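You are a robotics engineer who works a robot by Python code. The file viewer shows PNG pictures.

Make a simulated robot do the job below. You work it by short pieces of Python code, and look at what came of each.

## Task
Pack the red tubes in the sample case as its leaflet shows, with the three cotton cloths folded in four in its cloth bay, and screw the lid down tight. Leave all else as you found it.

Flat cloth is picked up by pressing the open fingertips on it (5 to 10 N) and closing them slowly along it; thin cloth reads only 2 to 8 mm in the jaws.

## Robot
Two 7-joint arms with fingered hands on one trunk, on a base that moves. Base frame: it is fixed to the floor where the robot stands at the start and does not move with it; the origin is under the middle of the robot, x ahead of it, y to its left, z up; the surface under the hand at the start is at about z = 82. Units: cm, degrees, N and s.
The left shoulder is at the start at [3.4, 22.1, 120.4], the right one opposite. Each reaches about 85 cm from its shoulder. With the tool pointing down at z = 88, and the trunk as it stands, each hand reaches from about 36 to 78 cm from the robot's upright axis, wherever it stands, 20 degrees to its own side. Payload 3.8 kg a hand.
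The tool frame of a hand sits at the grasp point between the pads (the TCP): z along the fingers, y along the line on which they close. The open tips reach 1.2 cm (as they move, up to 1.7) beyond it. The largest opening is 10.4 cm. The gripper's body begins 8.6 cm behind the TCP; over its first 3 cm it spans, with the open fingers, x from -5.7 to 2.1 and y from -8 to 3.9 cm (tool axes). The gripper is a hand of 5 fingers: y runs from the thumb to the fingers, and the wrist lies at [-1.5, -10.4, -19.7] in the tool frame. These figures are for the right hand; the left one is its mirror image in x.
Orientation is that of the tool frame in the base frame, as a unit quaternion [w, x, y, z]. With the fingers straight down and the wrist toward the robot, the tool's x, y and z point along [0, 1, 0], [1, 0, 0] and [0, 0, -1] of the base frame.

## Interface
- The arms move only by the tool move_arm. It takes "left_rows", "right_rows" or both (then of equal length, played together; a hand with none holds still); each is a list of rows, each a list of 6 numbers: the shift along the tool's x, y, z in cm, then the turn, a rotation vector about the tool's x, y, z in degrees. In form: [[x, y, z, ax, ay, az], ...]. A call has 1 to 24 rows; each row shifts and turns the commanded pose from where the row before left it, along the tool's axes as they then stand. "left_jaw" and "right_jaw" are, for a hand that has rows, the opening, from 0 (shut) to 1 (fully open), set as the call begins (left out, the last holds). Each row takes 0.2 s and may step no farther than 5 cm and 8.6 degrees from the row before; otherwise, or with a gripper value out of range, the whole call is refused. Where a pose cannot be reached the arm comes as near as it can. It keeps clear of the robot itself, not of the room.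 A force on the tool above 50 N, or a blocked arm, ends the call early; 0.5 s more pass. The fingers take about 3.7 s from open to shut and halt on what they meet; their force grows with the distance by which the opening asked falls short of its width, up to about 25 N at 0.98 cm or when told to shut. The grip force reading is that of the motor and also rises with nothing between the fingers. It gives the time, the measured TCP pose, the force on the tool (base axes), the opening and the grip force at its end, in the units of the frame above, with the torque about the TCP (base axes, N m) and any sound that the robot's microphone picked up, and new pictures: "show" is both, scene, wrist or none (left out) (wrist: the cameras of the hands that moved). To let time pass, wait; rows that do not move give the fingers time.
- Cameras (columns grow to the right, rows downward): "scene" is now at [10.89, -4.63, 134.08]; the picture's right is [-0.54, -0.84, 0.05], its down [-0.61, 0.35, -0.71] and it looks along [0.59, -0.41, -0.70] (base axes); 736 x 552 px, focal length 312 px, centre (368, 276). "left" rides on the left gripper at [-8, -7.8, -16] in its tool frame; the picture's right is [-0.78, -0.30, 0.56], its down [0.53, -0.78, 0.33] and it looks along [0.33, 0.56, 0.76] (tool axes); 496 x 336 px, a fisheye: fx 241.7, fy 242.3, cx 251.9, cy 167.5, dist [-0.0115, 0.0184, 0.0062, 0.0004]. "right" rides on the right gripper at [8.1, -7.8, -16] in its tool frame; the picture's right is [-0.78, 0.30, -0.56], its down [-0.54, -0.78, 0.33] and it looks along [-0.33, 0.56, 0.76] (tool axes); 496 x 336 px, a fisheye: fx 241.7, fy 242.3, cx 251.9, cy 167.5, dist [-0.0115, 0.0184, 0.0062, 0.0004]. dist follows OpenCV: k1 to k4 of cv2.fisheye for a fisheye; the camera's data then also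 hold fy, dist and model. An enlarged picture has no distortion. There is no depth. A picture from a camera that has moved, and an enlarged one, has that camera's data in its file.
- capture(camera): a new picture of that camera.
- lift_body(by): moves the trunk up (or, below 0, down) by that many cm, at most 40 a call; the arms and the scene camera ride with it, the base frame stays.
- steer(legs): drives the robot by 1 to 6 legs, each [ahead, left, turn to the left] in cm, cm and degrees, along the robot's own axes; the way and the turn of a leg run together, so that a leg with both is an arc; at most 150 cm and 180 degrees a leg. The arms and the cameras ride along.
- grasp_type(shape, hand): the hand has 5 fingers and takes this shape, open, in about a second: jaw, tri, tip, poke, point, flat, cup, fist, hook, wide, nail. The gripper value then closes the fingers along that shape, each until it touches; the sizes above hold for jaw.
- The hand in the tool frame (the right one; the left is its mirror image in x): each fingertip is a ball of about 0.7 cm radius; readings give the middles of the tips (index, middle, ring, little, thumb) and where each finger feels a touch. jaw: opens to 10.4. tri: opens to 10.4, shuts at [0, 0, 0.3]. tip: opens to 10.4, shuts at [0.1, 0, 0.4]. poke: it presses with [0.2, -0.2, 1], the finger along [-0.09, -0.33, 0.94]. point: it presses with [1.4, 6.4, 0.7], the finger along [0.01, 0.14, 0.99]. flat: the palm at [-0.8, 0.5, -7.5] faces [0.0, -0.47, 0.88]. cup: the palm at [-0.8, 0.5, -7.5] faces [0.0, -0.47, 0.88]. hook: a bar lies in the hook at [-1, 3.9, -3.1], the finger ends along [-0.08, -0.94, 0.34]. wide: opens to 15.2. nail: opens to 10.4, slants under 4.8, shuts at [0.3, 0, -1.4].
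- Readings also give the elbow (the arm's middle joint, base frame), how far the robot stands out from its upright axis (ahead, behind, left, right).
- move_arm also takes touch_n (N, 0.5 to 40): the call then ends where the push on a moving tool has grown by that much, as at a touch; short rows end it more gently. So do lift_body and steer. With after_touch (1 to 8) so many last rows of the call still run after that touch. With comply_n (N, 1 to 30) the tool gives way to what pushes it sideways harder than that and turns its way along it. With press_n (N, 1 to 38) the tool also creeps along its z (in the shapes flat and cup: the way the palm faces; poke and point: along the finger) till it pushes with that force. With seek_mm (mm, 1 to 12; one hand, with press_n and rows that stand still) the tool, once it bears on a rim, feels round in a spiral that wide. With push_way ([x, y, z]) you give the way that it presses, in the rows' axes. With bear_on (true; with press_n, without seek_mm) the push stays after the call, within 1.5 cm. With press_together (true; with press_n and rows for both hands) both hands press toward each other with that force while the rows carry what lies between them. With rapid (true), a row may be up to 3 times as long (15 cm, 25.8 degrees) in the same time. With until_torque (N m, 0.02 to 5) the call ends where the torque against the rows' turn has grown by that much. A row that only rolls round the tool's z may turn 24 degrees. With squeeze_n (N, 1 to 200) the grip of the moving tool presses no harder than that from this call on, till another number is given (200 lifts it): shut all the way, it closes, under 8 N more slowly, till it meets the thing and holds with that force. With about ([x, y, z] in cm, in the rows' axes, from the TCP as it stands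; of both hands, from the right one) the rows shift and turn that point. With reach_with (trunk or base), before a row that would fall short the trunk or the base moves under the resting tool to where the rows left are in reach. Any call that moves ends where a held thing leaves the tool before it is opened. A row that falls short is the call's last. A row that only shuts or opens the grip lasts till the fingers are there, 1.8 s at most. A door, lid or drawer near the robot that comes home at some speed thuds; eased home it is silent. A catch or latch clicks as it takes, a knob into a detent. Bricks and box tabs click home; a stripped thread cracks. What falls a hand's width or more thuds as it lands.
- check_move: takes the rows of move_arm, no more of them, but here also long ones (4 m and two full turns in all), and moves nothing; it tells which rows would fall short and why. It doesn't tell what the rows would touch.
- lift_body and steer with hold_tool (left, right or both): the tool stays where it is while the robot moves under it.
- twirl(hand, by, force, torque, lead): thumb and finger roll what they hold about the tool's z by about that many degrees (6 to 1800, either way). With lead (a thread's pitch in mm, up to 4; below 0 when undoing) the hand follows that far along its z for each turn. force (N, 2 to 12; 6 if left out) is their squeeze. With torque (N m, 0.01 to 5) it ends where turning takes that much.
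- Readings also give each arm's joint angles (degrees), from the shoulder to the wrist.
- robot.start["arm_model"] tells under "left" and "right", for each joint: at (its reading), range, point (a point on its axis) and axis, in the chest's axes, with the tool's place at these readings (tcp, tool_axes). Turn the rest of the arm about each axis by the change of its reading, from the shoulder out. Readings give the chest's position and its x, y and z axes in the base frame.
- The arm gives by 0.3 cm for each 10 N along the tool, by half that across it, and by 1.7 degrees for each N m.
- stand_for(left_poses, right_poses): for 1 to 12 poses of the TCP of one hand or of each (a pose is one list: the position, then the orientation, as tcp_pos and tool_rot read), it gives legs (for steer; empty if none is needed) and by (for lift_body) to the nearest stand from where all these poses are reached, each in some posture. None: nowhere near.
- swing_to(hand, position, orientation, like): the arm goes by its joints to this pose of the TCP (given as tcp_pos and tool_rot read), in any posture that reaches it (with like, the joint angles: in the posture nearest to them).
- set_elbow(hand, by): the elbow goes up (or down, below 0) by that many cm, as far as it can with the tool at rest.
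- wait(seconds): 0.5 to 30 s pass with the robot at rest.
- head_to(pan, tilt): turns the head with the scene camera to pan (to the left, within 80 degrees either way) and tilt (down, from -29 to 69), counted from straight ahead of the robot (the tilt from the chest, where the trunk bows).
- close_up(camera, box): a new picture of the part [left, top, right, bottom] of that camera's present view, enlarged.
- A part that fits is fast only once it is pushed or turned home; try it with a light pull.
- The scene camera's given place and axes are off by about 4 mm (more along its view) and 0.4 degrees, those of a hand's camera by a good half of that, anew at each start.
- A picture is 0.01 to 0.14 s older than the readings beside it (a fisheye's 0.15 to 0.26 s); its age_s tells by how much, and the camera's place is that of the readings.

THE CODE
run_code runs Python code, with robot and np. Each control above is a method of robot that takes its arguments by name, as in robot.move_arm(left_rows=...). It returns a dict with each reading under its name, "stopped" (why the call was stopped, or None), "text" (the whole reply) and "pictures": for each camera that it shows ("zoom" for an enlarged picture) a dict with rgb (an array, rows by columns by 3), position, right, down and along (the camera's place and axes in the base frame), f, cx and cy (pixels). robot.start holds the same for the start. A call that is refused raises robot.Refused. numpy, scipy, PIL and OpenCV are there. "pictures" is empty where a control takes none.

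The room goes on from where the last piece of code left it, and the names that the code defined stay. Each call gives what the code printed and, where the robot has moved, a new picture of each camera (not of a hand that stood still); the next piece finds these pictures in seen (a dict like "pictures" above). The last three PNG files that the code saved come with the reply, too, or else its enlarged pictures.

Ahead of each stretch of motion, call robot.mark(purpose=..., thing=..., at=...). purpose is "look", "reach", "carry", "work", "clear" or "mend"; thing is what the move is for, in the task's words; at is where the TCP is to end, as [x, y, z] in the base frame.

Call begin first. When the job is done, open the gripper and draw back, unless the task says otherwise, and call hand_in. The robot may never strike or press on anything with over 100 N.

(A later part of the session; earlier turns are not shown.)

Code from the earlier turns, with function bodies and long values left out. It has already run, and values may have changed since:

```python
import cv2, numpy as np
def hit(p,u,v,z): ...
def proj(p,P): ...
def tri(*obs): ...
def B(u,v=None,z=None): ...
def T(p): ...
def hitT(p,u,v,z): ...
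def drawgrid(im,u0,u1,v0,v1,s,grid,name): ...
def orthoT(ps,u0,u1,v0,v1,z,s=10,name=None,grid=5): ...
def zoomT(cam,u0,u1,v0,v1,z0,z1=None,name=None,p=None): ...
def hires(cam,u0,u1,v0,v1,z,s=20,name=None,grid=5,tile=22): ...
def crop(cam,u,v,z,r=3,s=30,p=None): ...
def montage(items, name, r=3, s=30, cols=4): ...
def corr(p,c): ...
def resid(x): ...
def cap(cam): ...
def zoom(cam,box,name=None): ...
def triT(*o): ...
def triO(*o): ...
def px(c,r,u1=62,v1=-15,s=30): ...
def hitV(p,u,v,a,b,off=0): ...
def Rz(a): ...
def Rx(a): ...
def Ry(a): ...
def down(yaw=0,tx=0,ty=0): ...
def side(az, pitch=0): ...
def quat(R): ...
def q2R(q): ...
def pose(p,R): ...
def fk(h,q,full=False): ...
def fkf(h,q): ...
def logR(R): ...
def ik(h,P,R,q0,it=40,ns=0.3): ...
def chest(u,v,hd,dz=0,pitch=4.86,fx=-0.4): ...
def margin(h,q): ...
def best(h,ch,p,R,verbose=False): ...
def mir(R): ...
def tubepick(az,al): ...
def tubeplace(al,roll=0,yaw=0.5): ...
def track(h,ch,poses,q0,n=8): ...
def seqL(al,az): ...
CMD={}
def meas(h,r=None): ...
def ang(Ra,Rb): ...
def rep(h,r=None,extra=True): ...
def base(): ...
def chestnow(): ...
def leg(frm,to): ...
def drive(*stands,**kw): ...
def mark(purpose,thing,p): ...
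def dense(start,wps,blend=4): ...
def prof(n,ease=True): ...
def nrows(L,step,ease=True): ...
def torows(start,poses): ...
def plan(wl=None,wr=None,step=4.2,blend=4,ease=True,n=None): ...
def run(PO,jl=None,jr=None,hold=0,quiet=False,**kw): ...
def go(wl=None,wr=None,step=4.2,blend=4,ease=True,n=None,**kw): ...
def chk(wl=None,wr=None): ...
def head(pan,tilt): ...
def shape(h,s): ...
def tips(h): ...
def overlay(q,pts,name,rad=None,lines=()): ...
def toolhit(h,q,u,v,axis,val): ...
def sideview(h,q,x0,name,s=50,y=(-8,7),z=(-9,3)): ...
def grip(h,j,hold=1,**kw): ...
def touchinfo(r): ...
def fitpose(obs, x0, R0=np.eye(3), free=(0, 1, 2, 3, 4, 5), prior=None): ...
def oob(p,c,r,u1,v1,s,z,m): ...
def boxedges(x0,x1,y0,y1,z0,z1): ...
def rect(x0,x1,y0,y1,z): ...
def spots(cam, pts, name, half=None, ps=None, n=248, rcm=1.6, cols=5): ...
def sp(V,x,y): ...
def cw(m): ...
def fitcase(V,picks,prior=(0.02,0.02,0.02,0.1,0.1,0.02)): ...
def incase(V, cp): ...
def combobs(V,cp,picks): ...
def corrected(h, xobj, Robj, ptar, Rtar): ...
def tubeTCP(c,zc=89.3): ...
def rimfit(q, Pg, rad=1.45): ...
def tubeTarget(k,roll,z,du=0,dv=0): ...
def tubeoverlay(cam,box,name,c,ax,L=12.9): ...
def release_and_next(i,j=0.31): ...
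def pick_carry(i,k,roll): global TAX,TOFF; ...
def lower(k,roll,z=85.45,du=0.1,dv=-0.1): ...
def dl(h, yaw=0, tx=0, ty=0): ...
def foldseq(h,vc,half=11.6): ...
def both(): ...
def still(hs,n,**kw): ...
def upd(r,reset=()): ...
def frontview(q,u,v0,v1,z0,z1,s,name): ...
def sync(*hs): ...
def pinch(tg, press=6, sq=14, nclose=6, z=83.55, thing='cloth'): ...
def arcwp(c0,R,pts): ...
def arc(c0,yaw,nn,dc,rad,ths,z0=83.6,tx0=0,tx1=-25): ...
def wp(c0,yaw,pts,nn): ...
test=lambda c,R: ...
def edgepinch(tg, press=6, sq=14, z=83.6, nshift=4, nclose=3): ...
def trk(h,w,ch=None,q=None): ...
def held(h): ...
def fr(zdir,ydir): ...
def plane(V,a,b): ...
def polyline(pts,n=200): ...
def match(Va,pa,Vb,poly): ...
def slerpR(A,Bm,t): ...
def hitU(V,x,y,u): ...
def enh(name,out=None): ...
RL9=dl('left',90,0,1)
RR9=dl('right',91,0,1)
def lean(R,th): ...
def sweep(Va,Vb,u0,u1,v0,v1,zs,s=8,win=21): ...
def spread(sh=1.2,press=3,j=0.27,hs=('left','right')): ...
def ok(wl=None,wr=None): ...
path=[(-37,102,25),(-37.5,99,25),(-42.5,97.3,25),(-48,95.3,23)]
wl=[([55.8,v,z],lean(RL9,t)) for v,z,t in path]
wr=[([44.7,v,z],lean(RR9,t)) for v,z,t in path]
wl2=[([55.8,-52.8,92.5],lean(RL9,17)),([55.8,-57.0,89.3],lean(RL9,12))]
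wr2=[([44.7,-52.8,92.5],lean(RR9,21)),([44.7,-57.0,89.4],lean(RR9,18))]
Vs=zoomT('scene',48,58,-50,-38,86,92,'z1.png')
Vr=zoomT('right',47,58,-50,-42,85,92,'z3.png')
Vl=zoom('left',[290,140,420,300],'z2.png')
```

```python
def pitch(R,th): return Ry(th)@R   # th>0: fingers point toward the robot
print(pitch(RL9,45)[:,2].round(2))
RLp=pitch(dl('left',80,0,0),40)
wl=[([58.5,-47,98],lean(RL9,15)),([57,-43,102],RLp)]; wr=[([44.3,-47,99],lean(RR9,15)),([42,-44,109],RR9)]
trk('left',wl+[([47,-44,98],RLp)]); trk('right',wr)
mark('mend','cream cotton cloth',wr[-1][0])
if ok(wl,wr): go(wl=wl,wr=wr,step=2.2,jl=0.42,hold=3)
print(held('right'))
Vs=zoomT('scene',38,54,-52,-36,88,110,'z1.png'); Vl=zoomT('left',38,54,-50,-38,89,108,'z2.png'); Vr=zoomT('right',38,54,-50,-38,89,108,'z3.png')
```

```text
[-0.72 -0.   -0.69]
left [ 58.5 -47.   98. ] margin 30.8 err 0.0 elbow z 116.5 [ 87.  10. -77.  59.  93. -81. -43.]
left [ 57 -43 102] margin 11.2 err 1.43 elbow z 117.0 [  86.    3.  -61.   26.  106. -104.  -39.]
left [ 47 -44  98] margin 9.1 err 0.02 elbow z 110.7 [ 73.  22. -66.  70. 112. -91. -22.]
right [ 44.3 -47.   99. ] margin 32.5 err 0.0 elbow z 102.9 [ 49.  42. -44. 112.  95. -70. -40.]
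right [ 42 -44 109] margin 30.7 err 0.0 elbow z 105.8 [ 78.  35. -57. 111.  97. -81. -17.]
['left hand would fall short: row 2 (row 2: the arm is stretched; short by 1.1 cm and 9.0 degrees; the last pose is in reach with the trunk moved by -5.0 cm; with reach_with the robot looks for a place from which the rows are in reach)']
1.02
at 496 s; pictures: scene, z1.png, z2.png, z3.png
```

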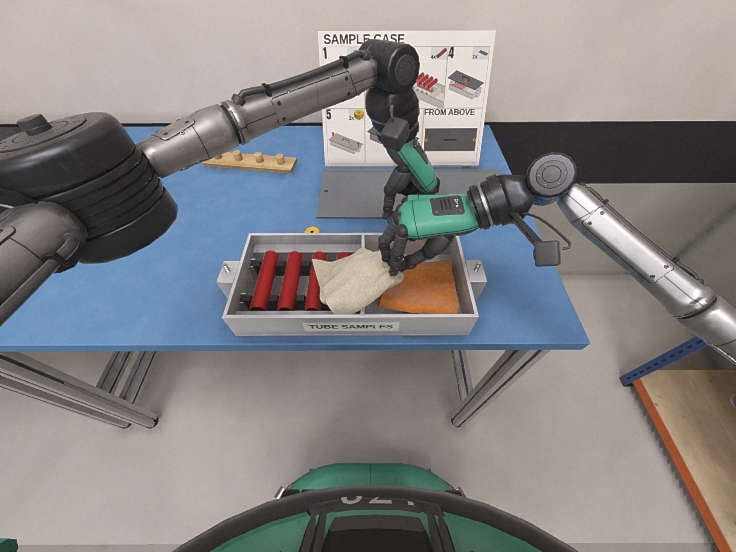

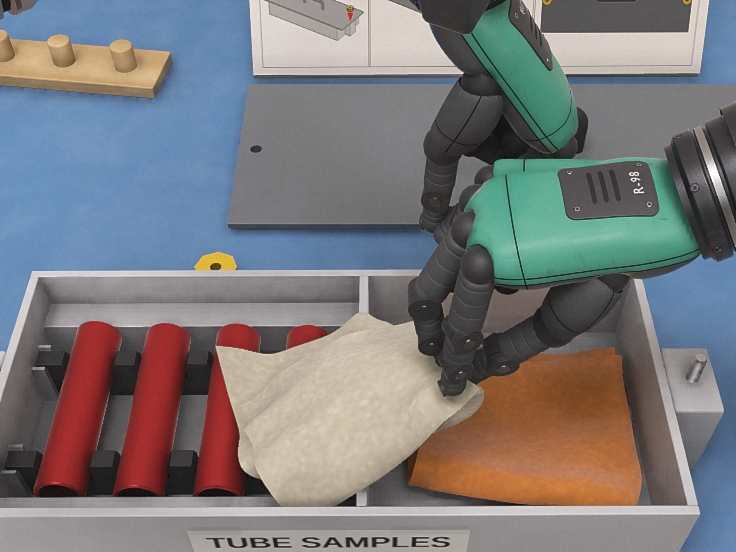

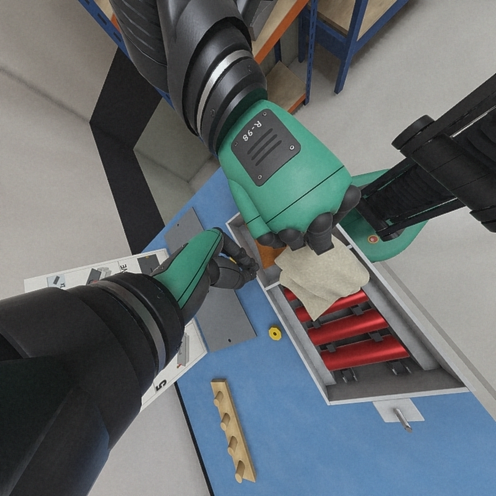

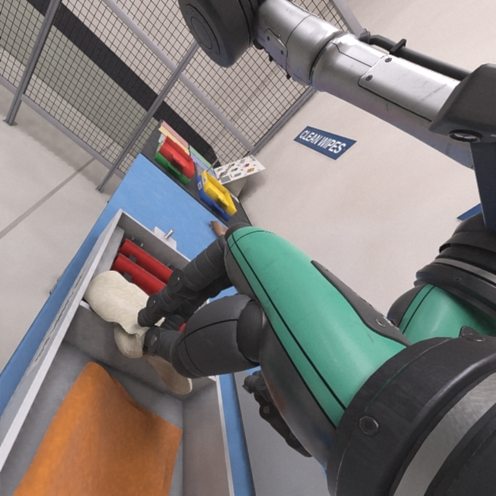

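```python
RLp=Rz(30)@pitch(dl('left',90,0,0),38); RRp=dl('right',120,-5,0)
wl=[([58.5,-44,98],lean(RL9,12)),([56,-31,101],RLp)]; wr=[([44.3,-46,99],lean(RR9,15)),([44,-38,109],RRp)]
trk('left',wl+[([48,-35.5,98],RLp)]); trk('right',wr)
mark('mend','cream cotton cloth',wr[-1][0])
if ok(wl+[([48,-35.5,98],RLp)],wr+wr[-1:]): go(wl=wl,wr=wr,step=2.2,jl=0.42,hold=3)
print(held('right'))
Vs=zoomT('scene',38,54,-46,-28,88,110,'z1.png'); Vl=zoomT('left',40,52,-44,-32,89,108,'z2.png'); Vr=zoomT('right',40,52,-44,-32,89,108,'z3.png')
```

```text
left [ 58.5 -44.   98. ] margin 31.8 err 0.0 elbow z 116.2 [ 85.  17. -75.  64.  94. -80. -45.]
left [ 56 -31 101] margin 27.2 err 0.0 elbow z 112.4 [ 73.  36. -57.  62. 115. -88. -26.]
left [ 48.  -35.5  98. ] margin 28.5 err 0.0 elbow z 108.3 [ 58.  44. -52.  89. 111. -78. -14.]
right [ 44.3 -46.   99. ] margin 32.8 err 0.0 elbow z 102.9 [ 49.  40. -45. 111.  94. -70. -38.]
right [ 44 -38 109] margin 26.7 err 0.0 elbow z 105.6 [ 81.  18. -60.  88. 109. -88. -50.]
left t 500.3 p [ 56.09 -31.09 100.97] dcmd [ 0.09 -0.09 -0.03] 0.27 F [ 0.61 -0.19  0.3 ] gap 4.35 gf 0.1 stop None
   q [ 75.  37. -62.  62. 118. -86. -26.] elb [ 31.  -7. 113.]
right t 500.3 p [ 43.97 -38.06 109.02] dcmd [-0.03 -0.06  0.02] 0.31 F [-0.33 -0.24  0.2 ] gap 0.0 gf 14.3 stop None
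   q [ 75.  14. -51.  88. 101. -95. -48.] elb [ 35. -72. 112.]
1.02
at 502 s; pictures: scene, right, left, z1.png, z2.png, z3.png
```

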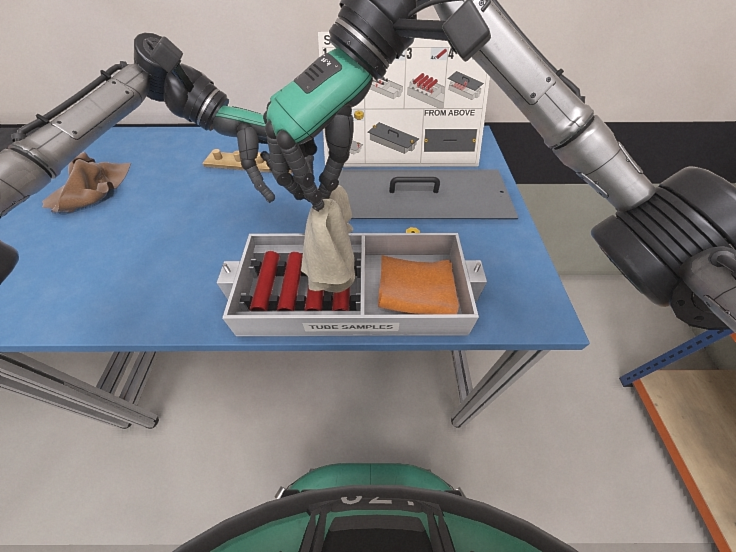

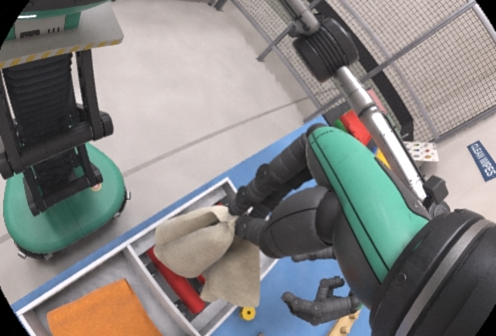

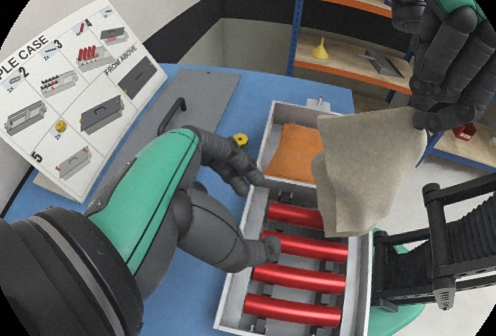

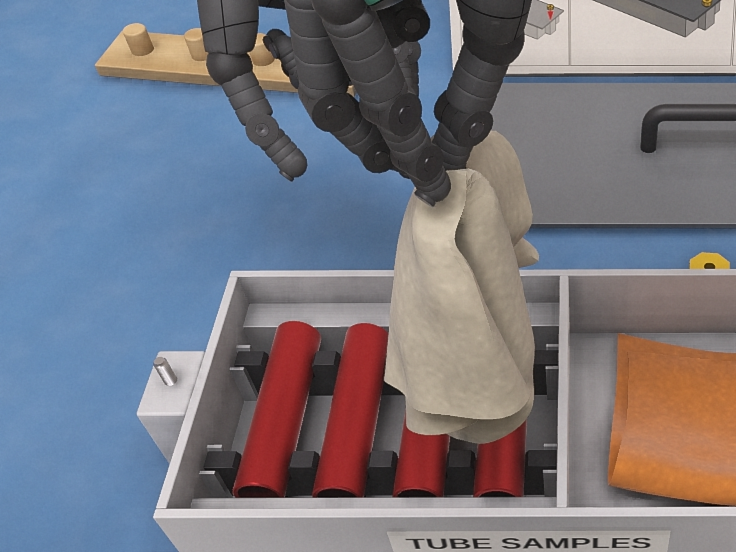

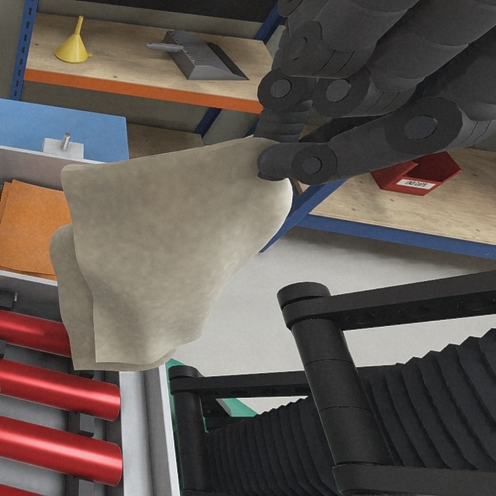

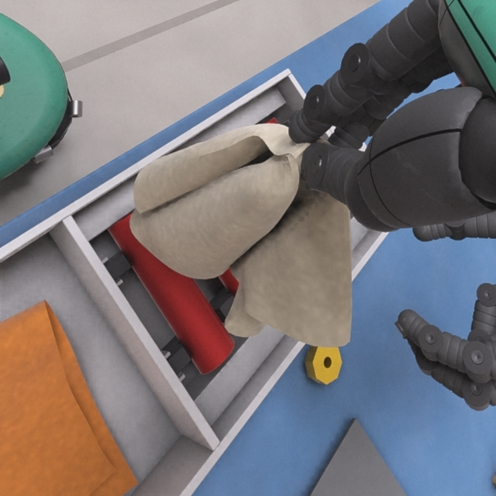

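```python
print('outer end',triT((Vl,62,167),(Vr,347,345)),triT((Vl,62,167),(Vs,495,130)))
print('inner end',triT((Vl,53,238),(Vr,228,330)),triT((Vl,53,238),(Vs,539,258)),triT((Vr,228,330),(Vs,539,258)))
print('corner outer',triT((Vl,96,362),(Vs,386,383)))
Vl2=zoomT('left',49,57,-44,-37,97,107,'z2.png'); Vr2=zoomT('right',49,57,-44,-37,97,107,'z3.png'); Vs2=zoomT('scene',49,57,-44,-36,97,107,'z1.png')
```

```text
outer end (array([ 52.4 , -40.03, 104.7 ]), array([0.08, 0.08])) (array([ 52.28, -40.15, 104.5 ]), array([0.04, 0.04]))
inner end (array([ 50.82, -41.46,  96.76]), array([0.17, 0.17])) (array([ 51.06, -41.88,  96.68]), array([0.23, 0.23])) (array([ 50.2 , -41.95,  97.9 ]), array([0.19, 0.19]))
corner outer (array([ 46.08, -34.01,  92.54]), array([0.55, 0.55]))
at 503 s; pictures: z2.png, z3.png, z1.png
```

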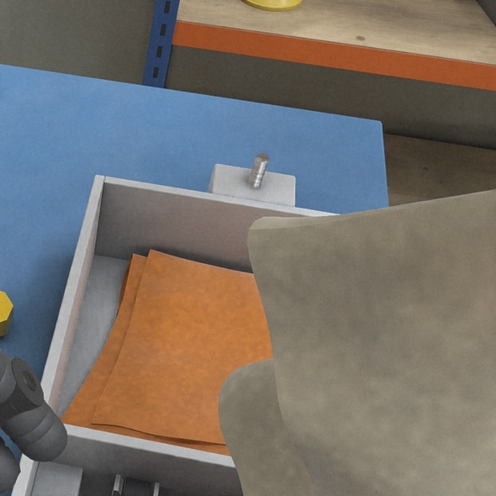

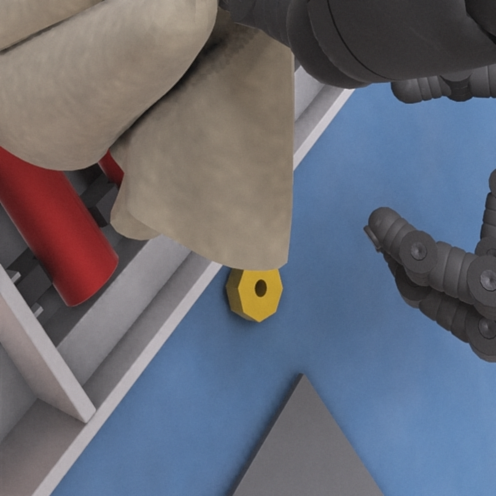

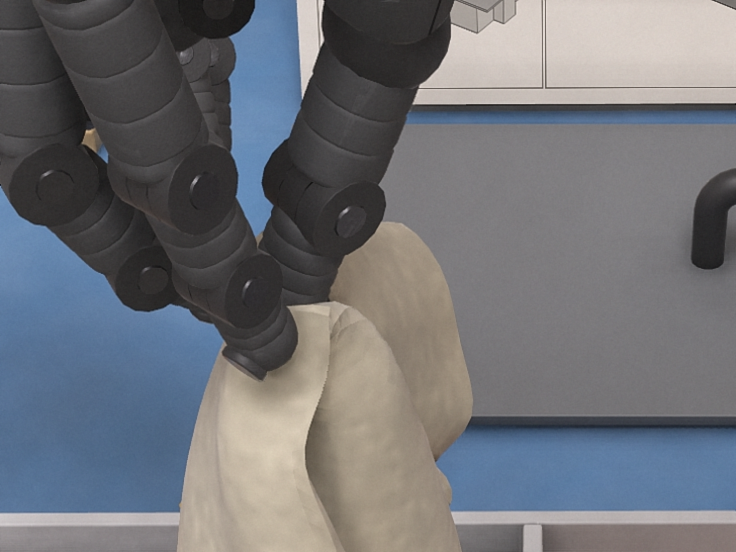

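```python
RLp=Rz(12)@pitch(dl('left',90,0,0),55)
tg=np.array([44.2,-40.3,97.6]); pre=tg-7*RLp[:,2]
wl=[(pre,RLp)]; wr=[([38,-37,109],RRp)]
trk('left',wl+[(tg,RLp)]); trk('right',wr)
mark('mend','cream cotton cloth',tg)
if ok(wl+[(tg,RLp)],wr+wr): go(wl=wl,wr=wr,step=1.5,hold=4)
Vs=zoomT('scene',36,50,-46,-30,90,110,'z1.png'); Vl=zoomT('left',39,49,-44,-33,91,106,'z2.png'); Vr=zoomT('right',39,51,-45,-34,91,106,'z3.png')
print(T(Vl['position']).round(1),T(Vr['position']).round(1)); print(tips('left').round(1))
```

```text
left [ 49.8 -39.1 101.6] margin 12.8 err 0.0 elbow z 110.8 [  72.   21.  -58.   52.  122. -102.  -24.]
left [ 44.2 -40.3  97.6] margin 14.0 err 0.0 elbow z 106.9 [ 61.  29. -57.  72. 121. -94. -20.]
right [ 38 -37 109] margin 23.3 err 0.0 elbow z 113.1 [ 82.  22. -64. 101. 110. -82. -41.]
left t 506.7 p [ 49.82 -39.21 101.62] dcmd [ 0.01 -0.11  0.  ] 0.28 F [ 1.28 -0.78  0.8 ] gap 4.35 gf 0.0 stop None
   q [  75.   22.  -64.   52.  128. -100.  -26.] elb [ 33. -14. 112.]
right t 506.7 p [ 38.03 -37.12 108.98] dcmd [ 0.03 -0.12 -0.02] 0.22 F [-0.39 -0.37  0.  ] gap 0.0 gf 14.0 stop None
   q [ 72.  16. -52. 101. 100. -92. -38.] elb [ 34. -73. 111.]
[ 56.7 -29.6 117.7] [ 35.7 -49.  124.2]
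[[ 49.7 -42.2 102. ]
 [ 50.5 -42.  100.7]
 [ 55.5 -37.3 102.8]
 [ 56.7 -36.9 102.1]
 [ 48.9 -36.4 101.4]]
at 508 s; pictures: scene, right, left, z1.png, z2.png, z3.png
```

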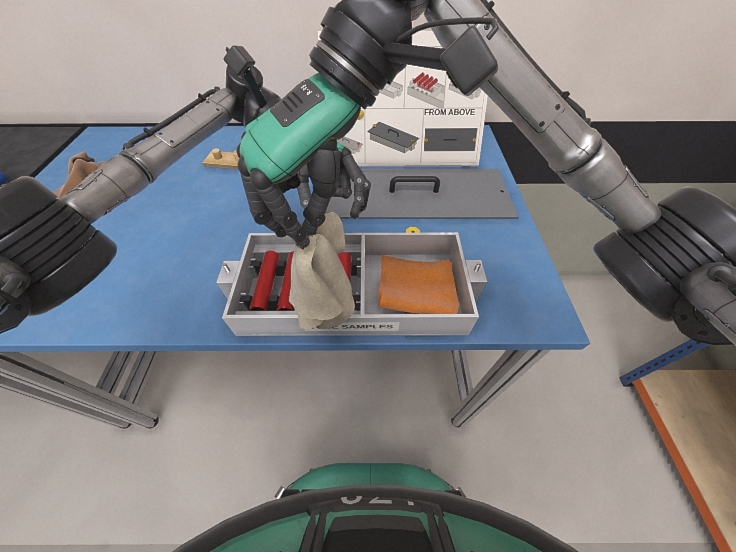

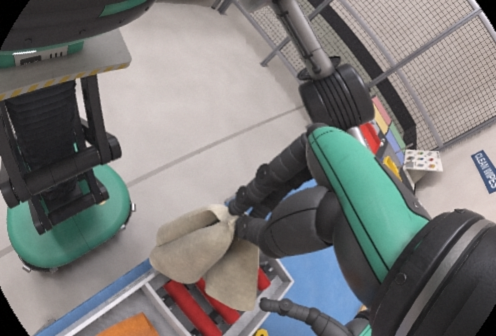

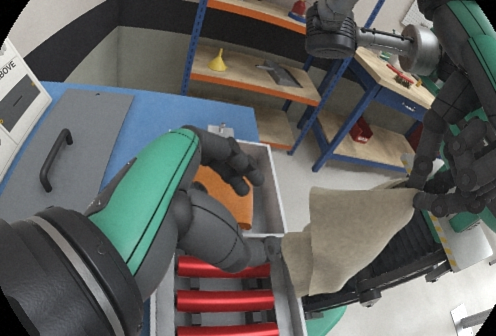

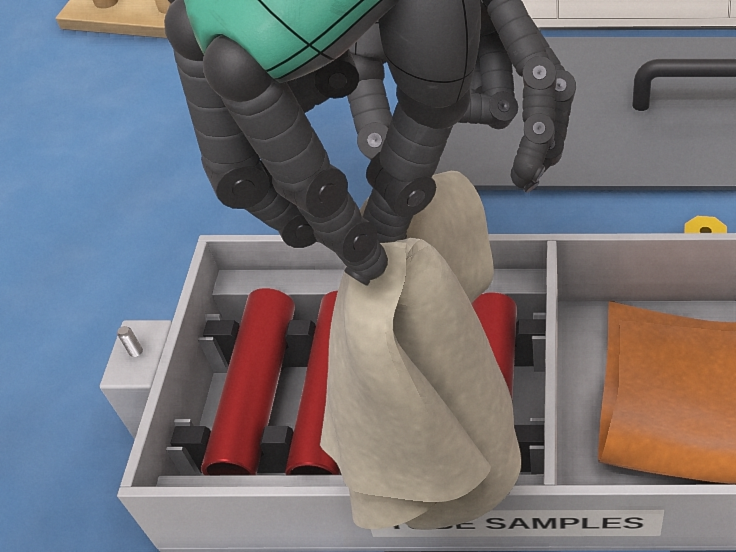

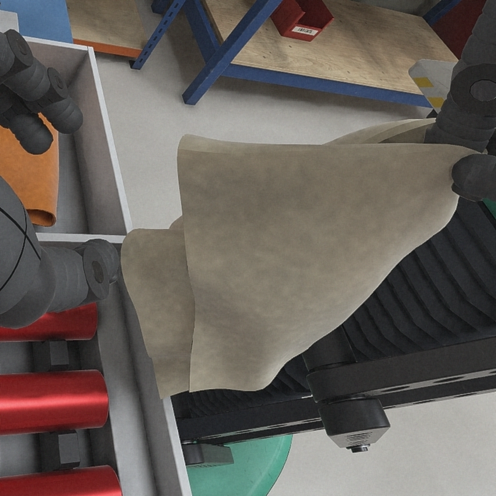

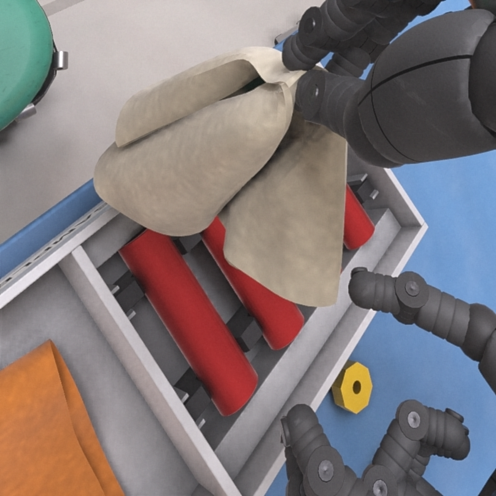

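```python
pR=meas('right')[0]
for z in (94,95,96,97,98): 
    P=hitT(Vl,128,233,z); print(z,P.round(1),np.linalg.norm(P-pR).round(1),' in right cam',proj(Vr,B(P)).round(0),' in scene',proj(Vs,B(P)).round(0))
print('outer end',triT((Vl,182,137),(Vr,335,304)))
print('outer corner',triT((Vl,190,391),(Vs,322,445)))
Vr2=zoom('right',[180,240,280,330],'z3.png'); Vl2=zoom('left',[265,205,335,305],'z2.png')
```

```text
94 [ 43.1 -41.1  94. ] 16.3  in right cam [166. 259.]  in scene [503. 378.]
95 [ 43.7 -40.6  95. ] 15.5  in right cam [187. 261.]  in scene [492. 357.]
96 [ 44.2 -40.1  96. ] 14.7  in right cam [208. 263.]  in scene [482. 335.]
97 [ 44.8 -39.6  97. ] 14.0  in right cam [229. 266.]  in scene [471. 312.]
98 [ 45.4 -39.2  98. ] 13.4  in right cam [251. 268.]  in scene [460. 289.]
outer end (array([ 46.3 , -39.77, 104.94]), array([0.03, 0.03]))
outer corner (array([ 40.27, -32.89,  92.46]), array([0.61, 0.61]))
at 511 s; pictures: z3.png, z2.png
```

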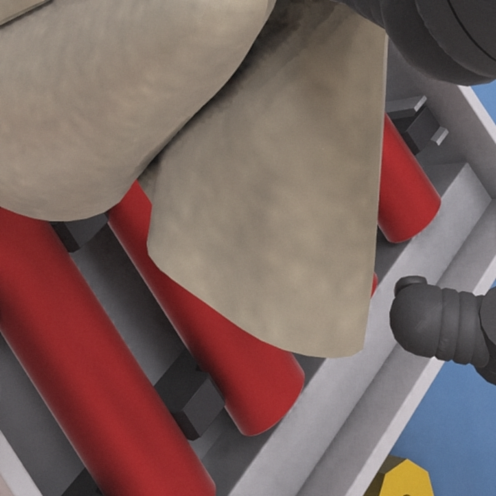

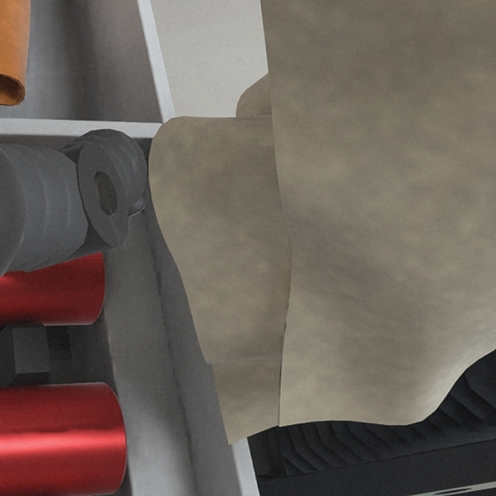

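```python
Vl_a=Vl2
tg=np.array([44.1,-38.9,97.2]); mid=tg-3.2*RLp[:,2]
if ok([(mid,RLp),(tg,RLp)]): go(wl=[(mid,RLp)],step=1.2,jl=0.31,hold=3)
Vl2=zoomT('left',41,47,-42,-33,92,100,'z2.png'); Vr2=zoomT('right',41,49,-44,-35,94,102,'z3.png')
print(tips('left').round(1))
```

```text
left t 512.9 p [ 46.65 -38.41  98.99] dcmd [-0.01 -0.06 -0.05] 0.28 F [ 1.08 -0.54  0.8 ] gap 3.2 gf 0.2 stop None
   q [ 69.  29. -64.  64. 127. -96. -24.] elb [ 31. -11. 110.]
[[ 46.4 -40.8  99.5]
 [ 47.3 -40.7  98. ]
 [ 52.3 -36.5 100.1]
 [ 53.6 -36.1  99.5]
 [ 45.9 -36.1  98.8]]
at 514 s; pictures: scene, left, z2.png, z3.png
```

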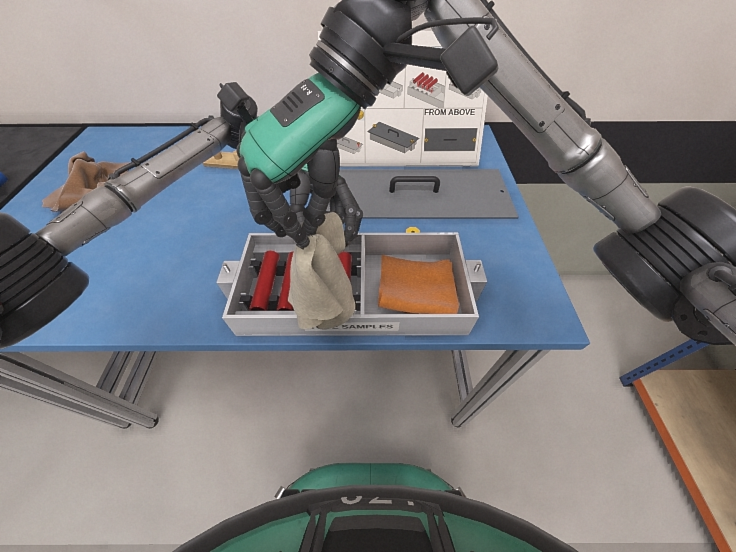

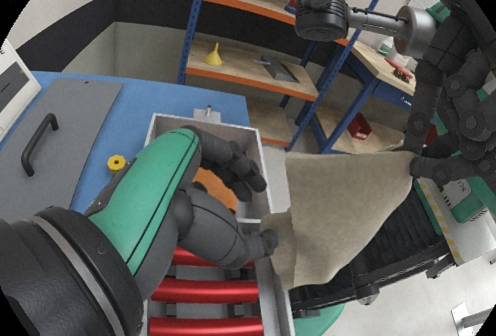

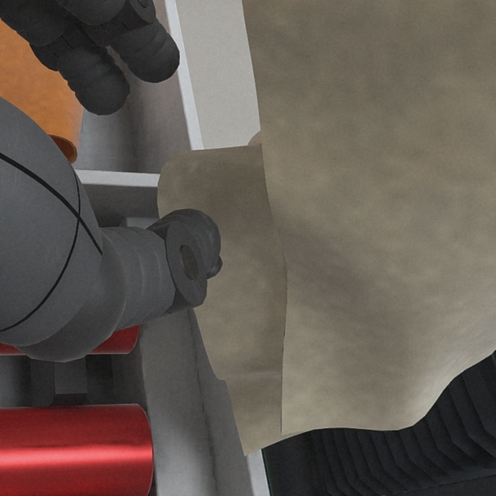

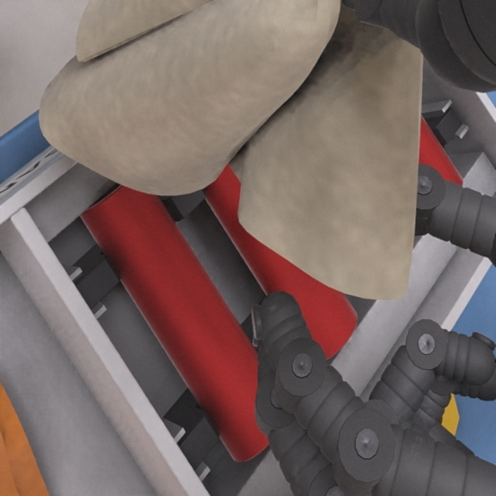

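```python
print('tip',triT((Vl_a,160,127),(Vl2,165,163)))
print('far bulge',triT((Vl_a,149,170),(Vl2,158,200)))
print('notch',triT((Vl_a,207,364),(Vl2,219,379)))
print('inner corner',triT((Vl_a,230,444),(Vl2,245,456)))
print('outer corner',triT((Vl_a,280,427),(Vl2,281,433)))
for pb in [(268,200),(287,280),(283,360)]: print('outer edge',match(Vl2,pb,Vl_a,[(262,0),(272,115),(281,190),(291,270),(286,330),(280,427)]))
for pb in [(200,150),(240,147)]: print('ridge',match(Vl2,pb,Vl_a,[(165,122),(185,116),(230,117),(272,116)]))
overlay(Vl2,[tg,tg+[0.4,-2.2,0],tg+[-0.45,2.2,0]],'z2.png',rad=0.7)
```

```text
tip (array([ 45.2 , -39.21,  97.18]), array([0.12, 0.12]))
far bulge (array([ 45.22, -38.49,  96.32]), array([0.06, 0.06]))
notch (array([ 42.26, -34.97,  92.17]), array([0., 0.]))
inner corner (array([ 40.12, -33.57,  88.79]), array([0., 0.]))
outer corner (array([ 41.41, -33.19,  93.64]), array([0., 0.]))
outer edge (array([ 44.7, -36.2, 100.9]), np.float64(0.0))
outer edge (array([ 42.5, -35.9,  97.4]), np.float64(0.0))
outer edge (array([ 42. , -34.5,  95.6]), np.float64(0.01))
ridge (array([ 43.9, -39.9,  96.7]), np.float64(0.0))
ridge (array([ 43.4, -39.3,  98. ]), np.float64(0.0))
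at 514 s; pictures: z2.png
```

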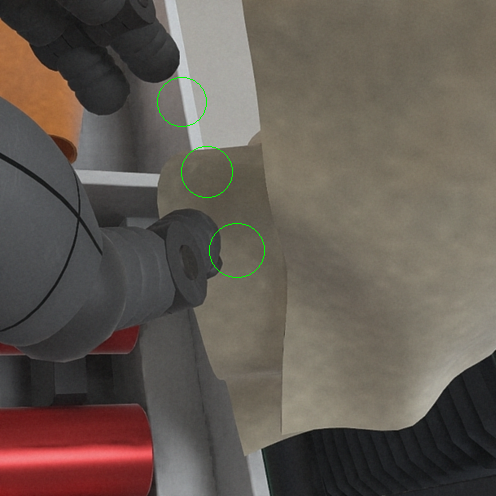

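```python
tg=np.array([43.4,-38.2,95.9])
wl=[([45.5,-38.2,97.0],RLp),(tg,RLp)]
if ok(wl): go(wl=wl,step=1.0,blend=1,hold=2)
Vl2=zoom('left',[215,150,325,280],'z1.png')
run({'left':[(tg,RLp)]*6},jl=0,squeeze_n=10); print(held('left')); both()
Vl3=zoom('left',[215,150,325,280],'z2.png')
```

```text
left t 516.7 p [ 43.4  -38.29  95.87] dcmd [ 0.   -0.09 -0.03] 0.28 F [ 1.54 -0.35  0.8 ] gap 3.2 gf 0.0 stop None
   q [ 64.  34. -65.  74. 127. -91. -25.] elb [ 29.  -8. 108.]
left t 520.3 p [ 43.42 -38.3   95.88] dcmd [ 0.02 -0.1  -0.02] 0.28 F [ 1.45 -0.39  0.8 ] gap 0.0 gf 10.3 stop None
   q [ 64.  34. -65.  74. 127. -91. -25.] elb [ 29.  -8. 108.]
0.96
left [[-0.79, 0.13, 0.44], [0.7, -0.03, 0.33]] [0.16, -0.91, 0.4] None
right [[0.91, 0.02, 0.33], [-0.97, 0.14, 0.48]] [-0.08, -0.96, 0.26] None
at 520 s; pictures: scene, left, z1.png, z2.png
```

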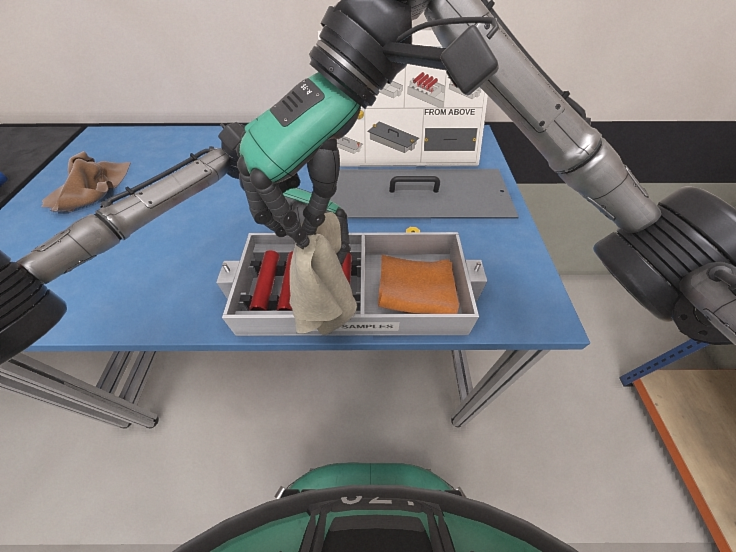

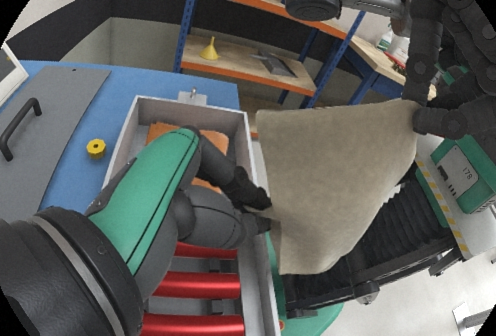

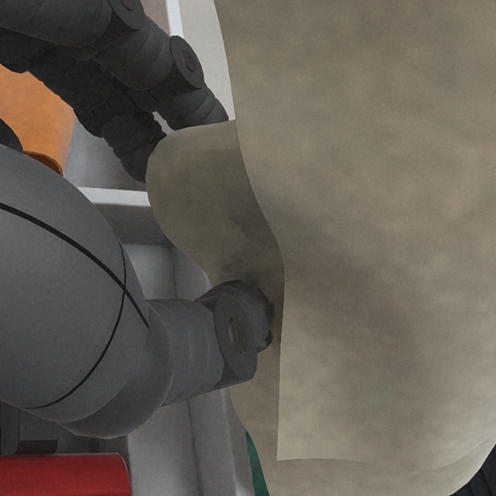

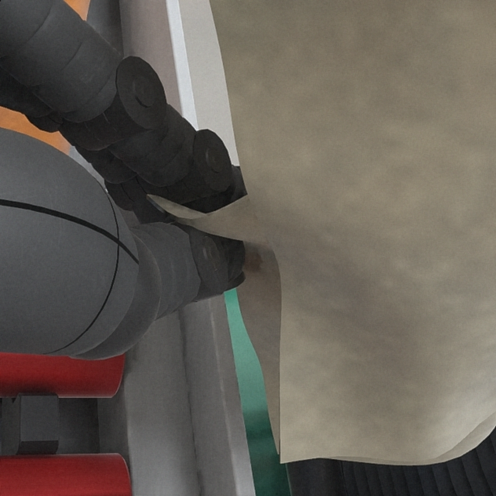

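```python
pr0=CMD['right'][0].copy(); pl0=CMD['left'][0].copy(); pr1=np.array([44.2,-36.5,106.0]); d0=pl0-pr0; d1=np.array([10.2,0,-0.8])
RLq=pitch(RL9,15); wl=[];wr=[]
for t,L in ((0.25,13.6),(0.5,12.8),(0.75,11.6),(1,np.linalg.norm(d1))):
    p_=pr0+(pr1-pr0)*t; d=(1-t)*d0/np.linalg.norm(d0)+t*d1/np.linalg.norm(d1); d/=np.linalg.norm(d)
    wr.append((p_,slerpR(RRp,RR9,t))); wl.append((p_+d*L,slerpR(RLp,RLq,t)))
print([w[0].round(1) for w in wl])
mark('mend','cream cotton cloth',wl[-1][0])
if ok(wl,wr): go(wl=wl,wr=wr,step=1.5,hold=3)
print(held('left'),held('right'))
Vs=zoomT('scene',40,58,-46,-28,90,107,'z1.png'); Vl=zoomT('left',41,57,-42,-31,90,106,'z2.png'); Vr=zoomT('right',41,57,-44,-31,90,106,'z3.png')
```

```text
[array([ 47.7, -37.8,  97.4]), array([ 51.4, -37.4, 100. ]), array([ 53.6, -36.9, 103. ]), array([ 54.4, -36.5, 105.2])]
left t 524.5 p [ 54.39 -36.61 105.11] dcmd [-0.01 -0.11 -0.09] 0.19 F [ 0.98 -0.58  0.  ] gap 0.0 gf 9.8 stop None
   q [ 84.  29. -64.  68. 111. -93. -44.] elb [ 33. -11. 116.]
right t 524.5 p [ 44.29 -36.58 106.01] dcmd [ 0.09 -0.08  0.01] 0.38 F [-0.5  -0.09  0.3 ] gap 0.0 gf 13.7 stop None
   q [ 73.  19. -56. 100.  85. -83. -17.] elb [ 34. -74. 111.]
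0.96 1.04
at 525 s; pictures: scene, right, left, z1.png, z2.png, z3.png
```

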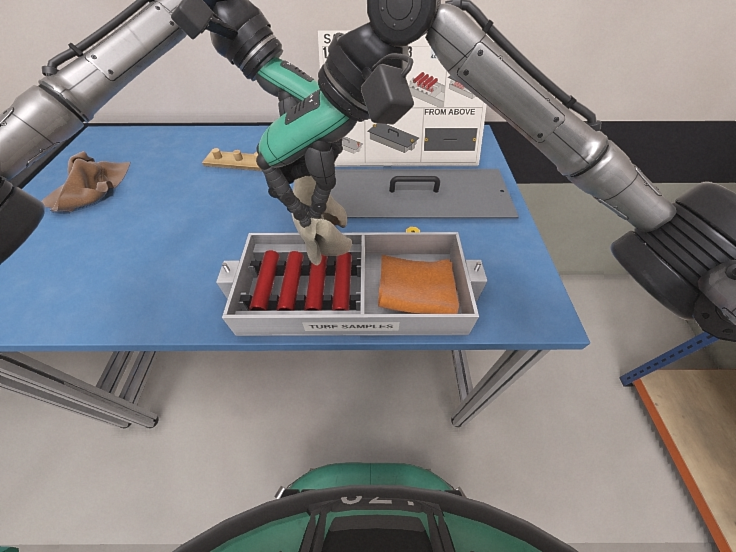

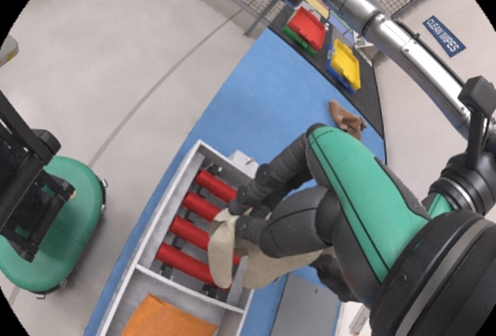

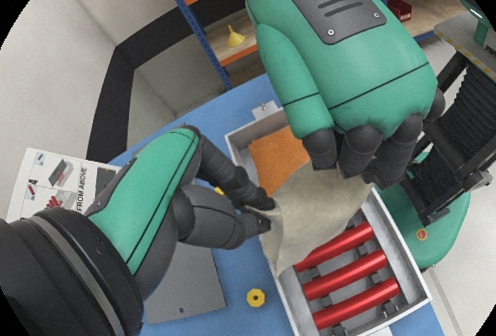

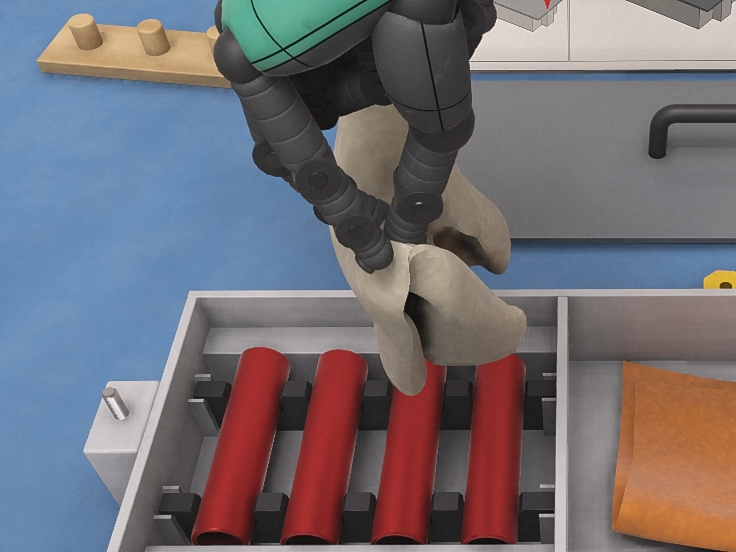

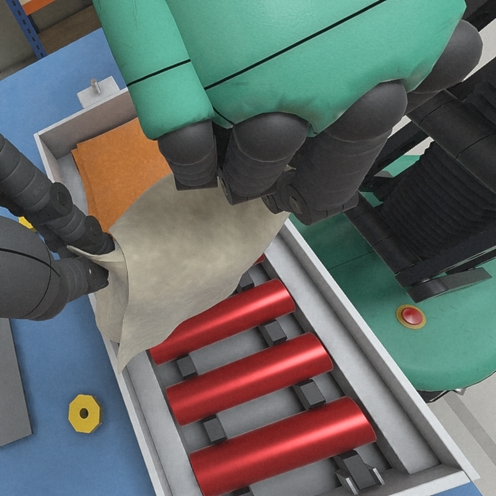

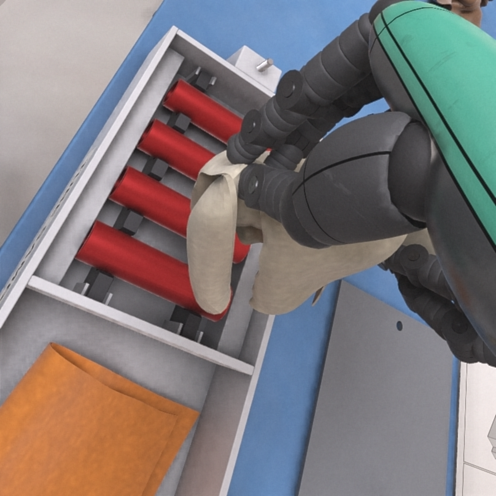

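```python
RRq=pitch(RR9,10); RLq=pitch(RL9,12)
path=[(-36.8,101.5,25),(-38,98.8,25),(-42.5,97.3,25),(-48,95.3,23)]
wl=[([54.6,v,z-0.7],lean(RLq,t)) for v,z,t in path]; wr=[([44.1,v,z],lean(RRq,t)) for v,z,t in path]
wl2=[([54.6,-52.8,92.0],lean(RLq,17)),([54.6,-56.8,89.2],lean(RLq,10))]; wr2=[([44.1,-52.8,92.5],lean(RRq,21)),([44.1,-57.0,89.6],lean(RRq,17))]
trk('left',wl+wl2); trk('right',wr+wr2); print(ok(wl+wl2,wr+wr2))
ch=chest(5.5,-50,0); trk('left',wl+wl2,ch); trk('right',wr+wr2,ch)
```

```text
left [ 54.6 -36.8 100.8] margin 21.6 err 0.0 elbow z 116.7 [ 93.  21. -84.  66. 103. -93. -38.]
left [ 54.6 -38.   98.1] margin 22.2 err 0.0 elbow z 118.9 [ 92.  20. -86.  65. 102. -90. -38.]
left [ 54.6 -42.5  96.6] margin 25.0 err 0.0 elbow z 117.9 [ 90.  12. -85.  59. 100. -89. -37.]
left [ 54.6 -48.   94.6] margin 25.9 err 0.0 elbow z 116.5 [ 87.   3. -83.  50.  97. -87. -37.]
left [ 54.6 -52.8  92. ] margin 19.2 err 0.0 elbow z 114.6 [ 83.  -4. -78.  42.  95. -82. -41.]
left [ 54.6 -56.8  89.2] margin 13.0 err 0.0 elbow z 112.9 [ 78. -10. -74.  33.  93. -77. -48.]
right [ 44.1 -36.8 101.5] margin 35.9 err 0.0 elbow z 104.4 [ 55.  27. -51.  99. 102. -66. -38.]
right [ 44.1 -38.   98.8] margin 44.6 err 0.0 elbow z 102.6 [ 50.  27. -48.  99. 100. -67. -41.]
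right [ 44.1 -42.5  97.3] margin 43.3 err 0.0 elbow z 101.9 [ 45.  32. -43. 101. 102. -70. -46.]
right [ 44.1 -48.   95.3] margin 41.1 err 0.0 elbow z 101.9 [ 41.  38. -39. 101. 105. -74. -51.]
right [ 44.1 -52.8  92.5] margin 38.6 err 0.0 elbow z 102.1 [ 37.  43. -37.  99. 107. -76. -57.]
right [ 44.1 -57.   89.6] margin 37.0 err 0.0 elbow z 102.5 [ 36.  47. -37.  97. 107. -78. -62.]
True
left [ 54.6 -36.8 100.8] margin 21.8 err 0.0 elbow z 116.8 [ 93.  33. -84.  78. 103. -93. -37.]
left [ 54.6 -38.   98.1] margin 22.6 err 0.0 elbow z 119.2 [ 92.  32. -87.  77. 103. -89. -38.]
left [ 54.6 -42.5  96.6] margin 25.9 err 0.0 elbow z 118.2 [ 90.  25. -86.  74. 101. -88. -35.]
left [ 54.6 -48.   94.6] margin 27.7 err 0.0 elbow z 116.6 [ 87.  17. -85.  68.  99. -85. -33.]
left [ 54.6 -52.8  92. ] margin 30.4 err 0.0 elbow z 114.0 [ 81.  12. -81.  64.  96. -81. -35.]
left [ 54.6 -56.8  89.2] margin 30.6 err 0.0 elbow z 111.2 [ 75.   8. -76.  59.  94. -76. -39.]
right [ 44.1 -36.8 101.5] margin 36.2 err 0.0 elbow z 104.3 [ 57.  21. -55. 100.  96. -61. -32.]
right [ 44.1 -38.   98.8] margin 44.3 err 0.0 elbow z 102.7 [ 52.  22. -54. 100.  95. -62. -36.]
right [ 44.1 -42.5  97.3] margin 41.3 err 0.0 elbow z 101.8 [ 47.  28. -49. 103.  98. -65. -40.]
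right [ 44.1 -48.   95.3] margin 39.4 err 0.0 elbow z 101.6 [ 42.  35. -45. 105. 100. -68. -45.]
right [ 44.1 -52.8  92.5] margin 39.4 err 0.0 elbow z 101.6 [ 38.  40. -42. 104. 102. -71. -51.]
right [ 44.1 -57.   89.6] margin 39.9 err 0.0 elbow z 101.8 [ 36.  44. -41. 103. 102. -73. -55.]
at 525 s; pictures: scene
```

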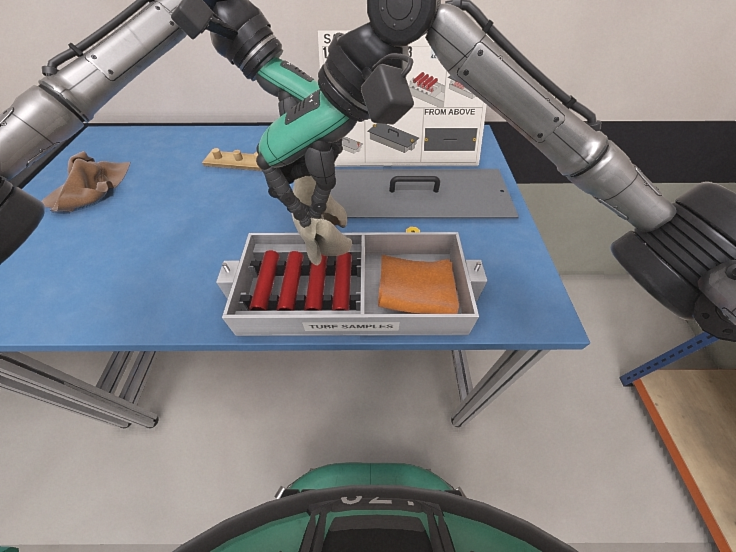

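```python
wl=[([53.8,v,z-0.7],lean(RLq,t)) for v,z,t in path]; wr=[([43.3,v,z],lean(RRq,t)) for v,z,t in path]
mark('carry','cream cotton cloth',[43.6,-57,89.6])
go(wl=wl,wr=wr,step=1.8,blend=2,hold=1)
print(held('left'),held('right'))
Vs=zoomT('scene',40,58,-58,-34,82,98,'z1.png'); Vr=zoomT('right',40,58,-50,-36,85,96,'z3.png'); Vl=zoom('left',[240,130,440,320],'z2.png')
```

```text
left t 528.5 p [ 53.78 -48.12  94.48] dcmd [-0.02 -0.12 -0.12] 0.33 F [0.87 0.24 0.2 ] gap 0.0 gf 9.5 stop None
   q [ 84.   4. -79.  54.  92. -88. -35.] elb [ 36. -23. 116.]
right t 528.5 p [ 43.37 -48.16  95.39] dcmd [ 0.07 -0.16  0.09] 0.04 F [-0.2  -1.37  0.6 ] gap 0.0 gf 13.4 stop None
   q [ 40.  40. -40. 103. 106. -73. -51.] elb [ 23. -84. 102.]
0.96 1.04
at 529 s; pictures: scene, right, left, z1.png, z3.png, z2.png
```

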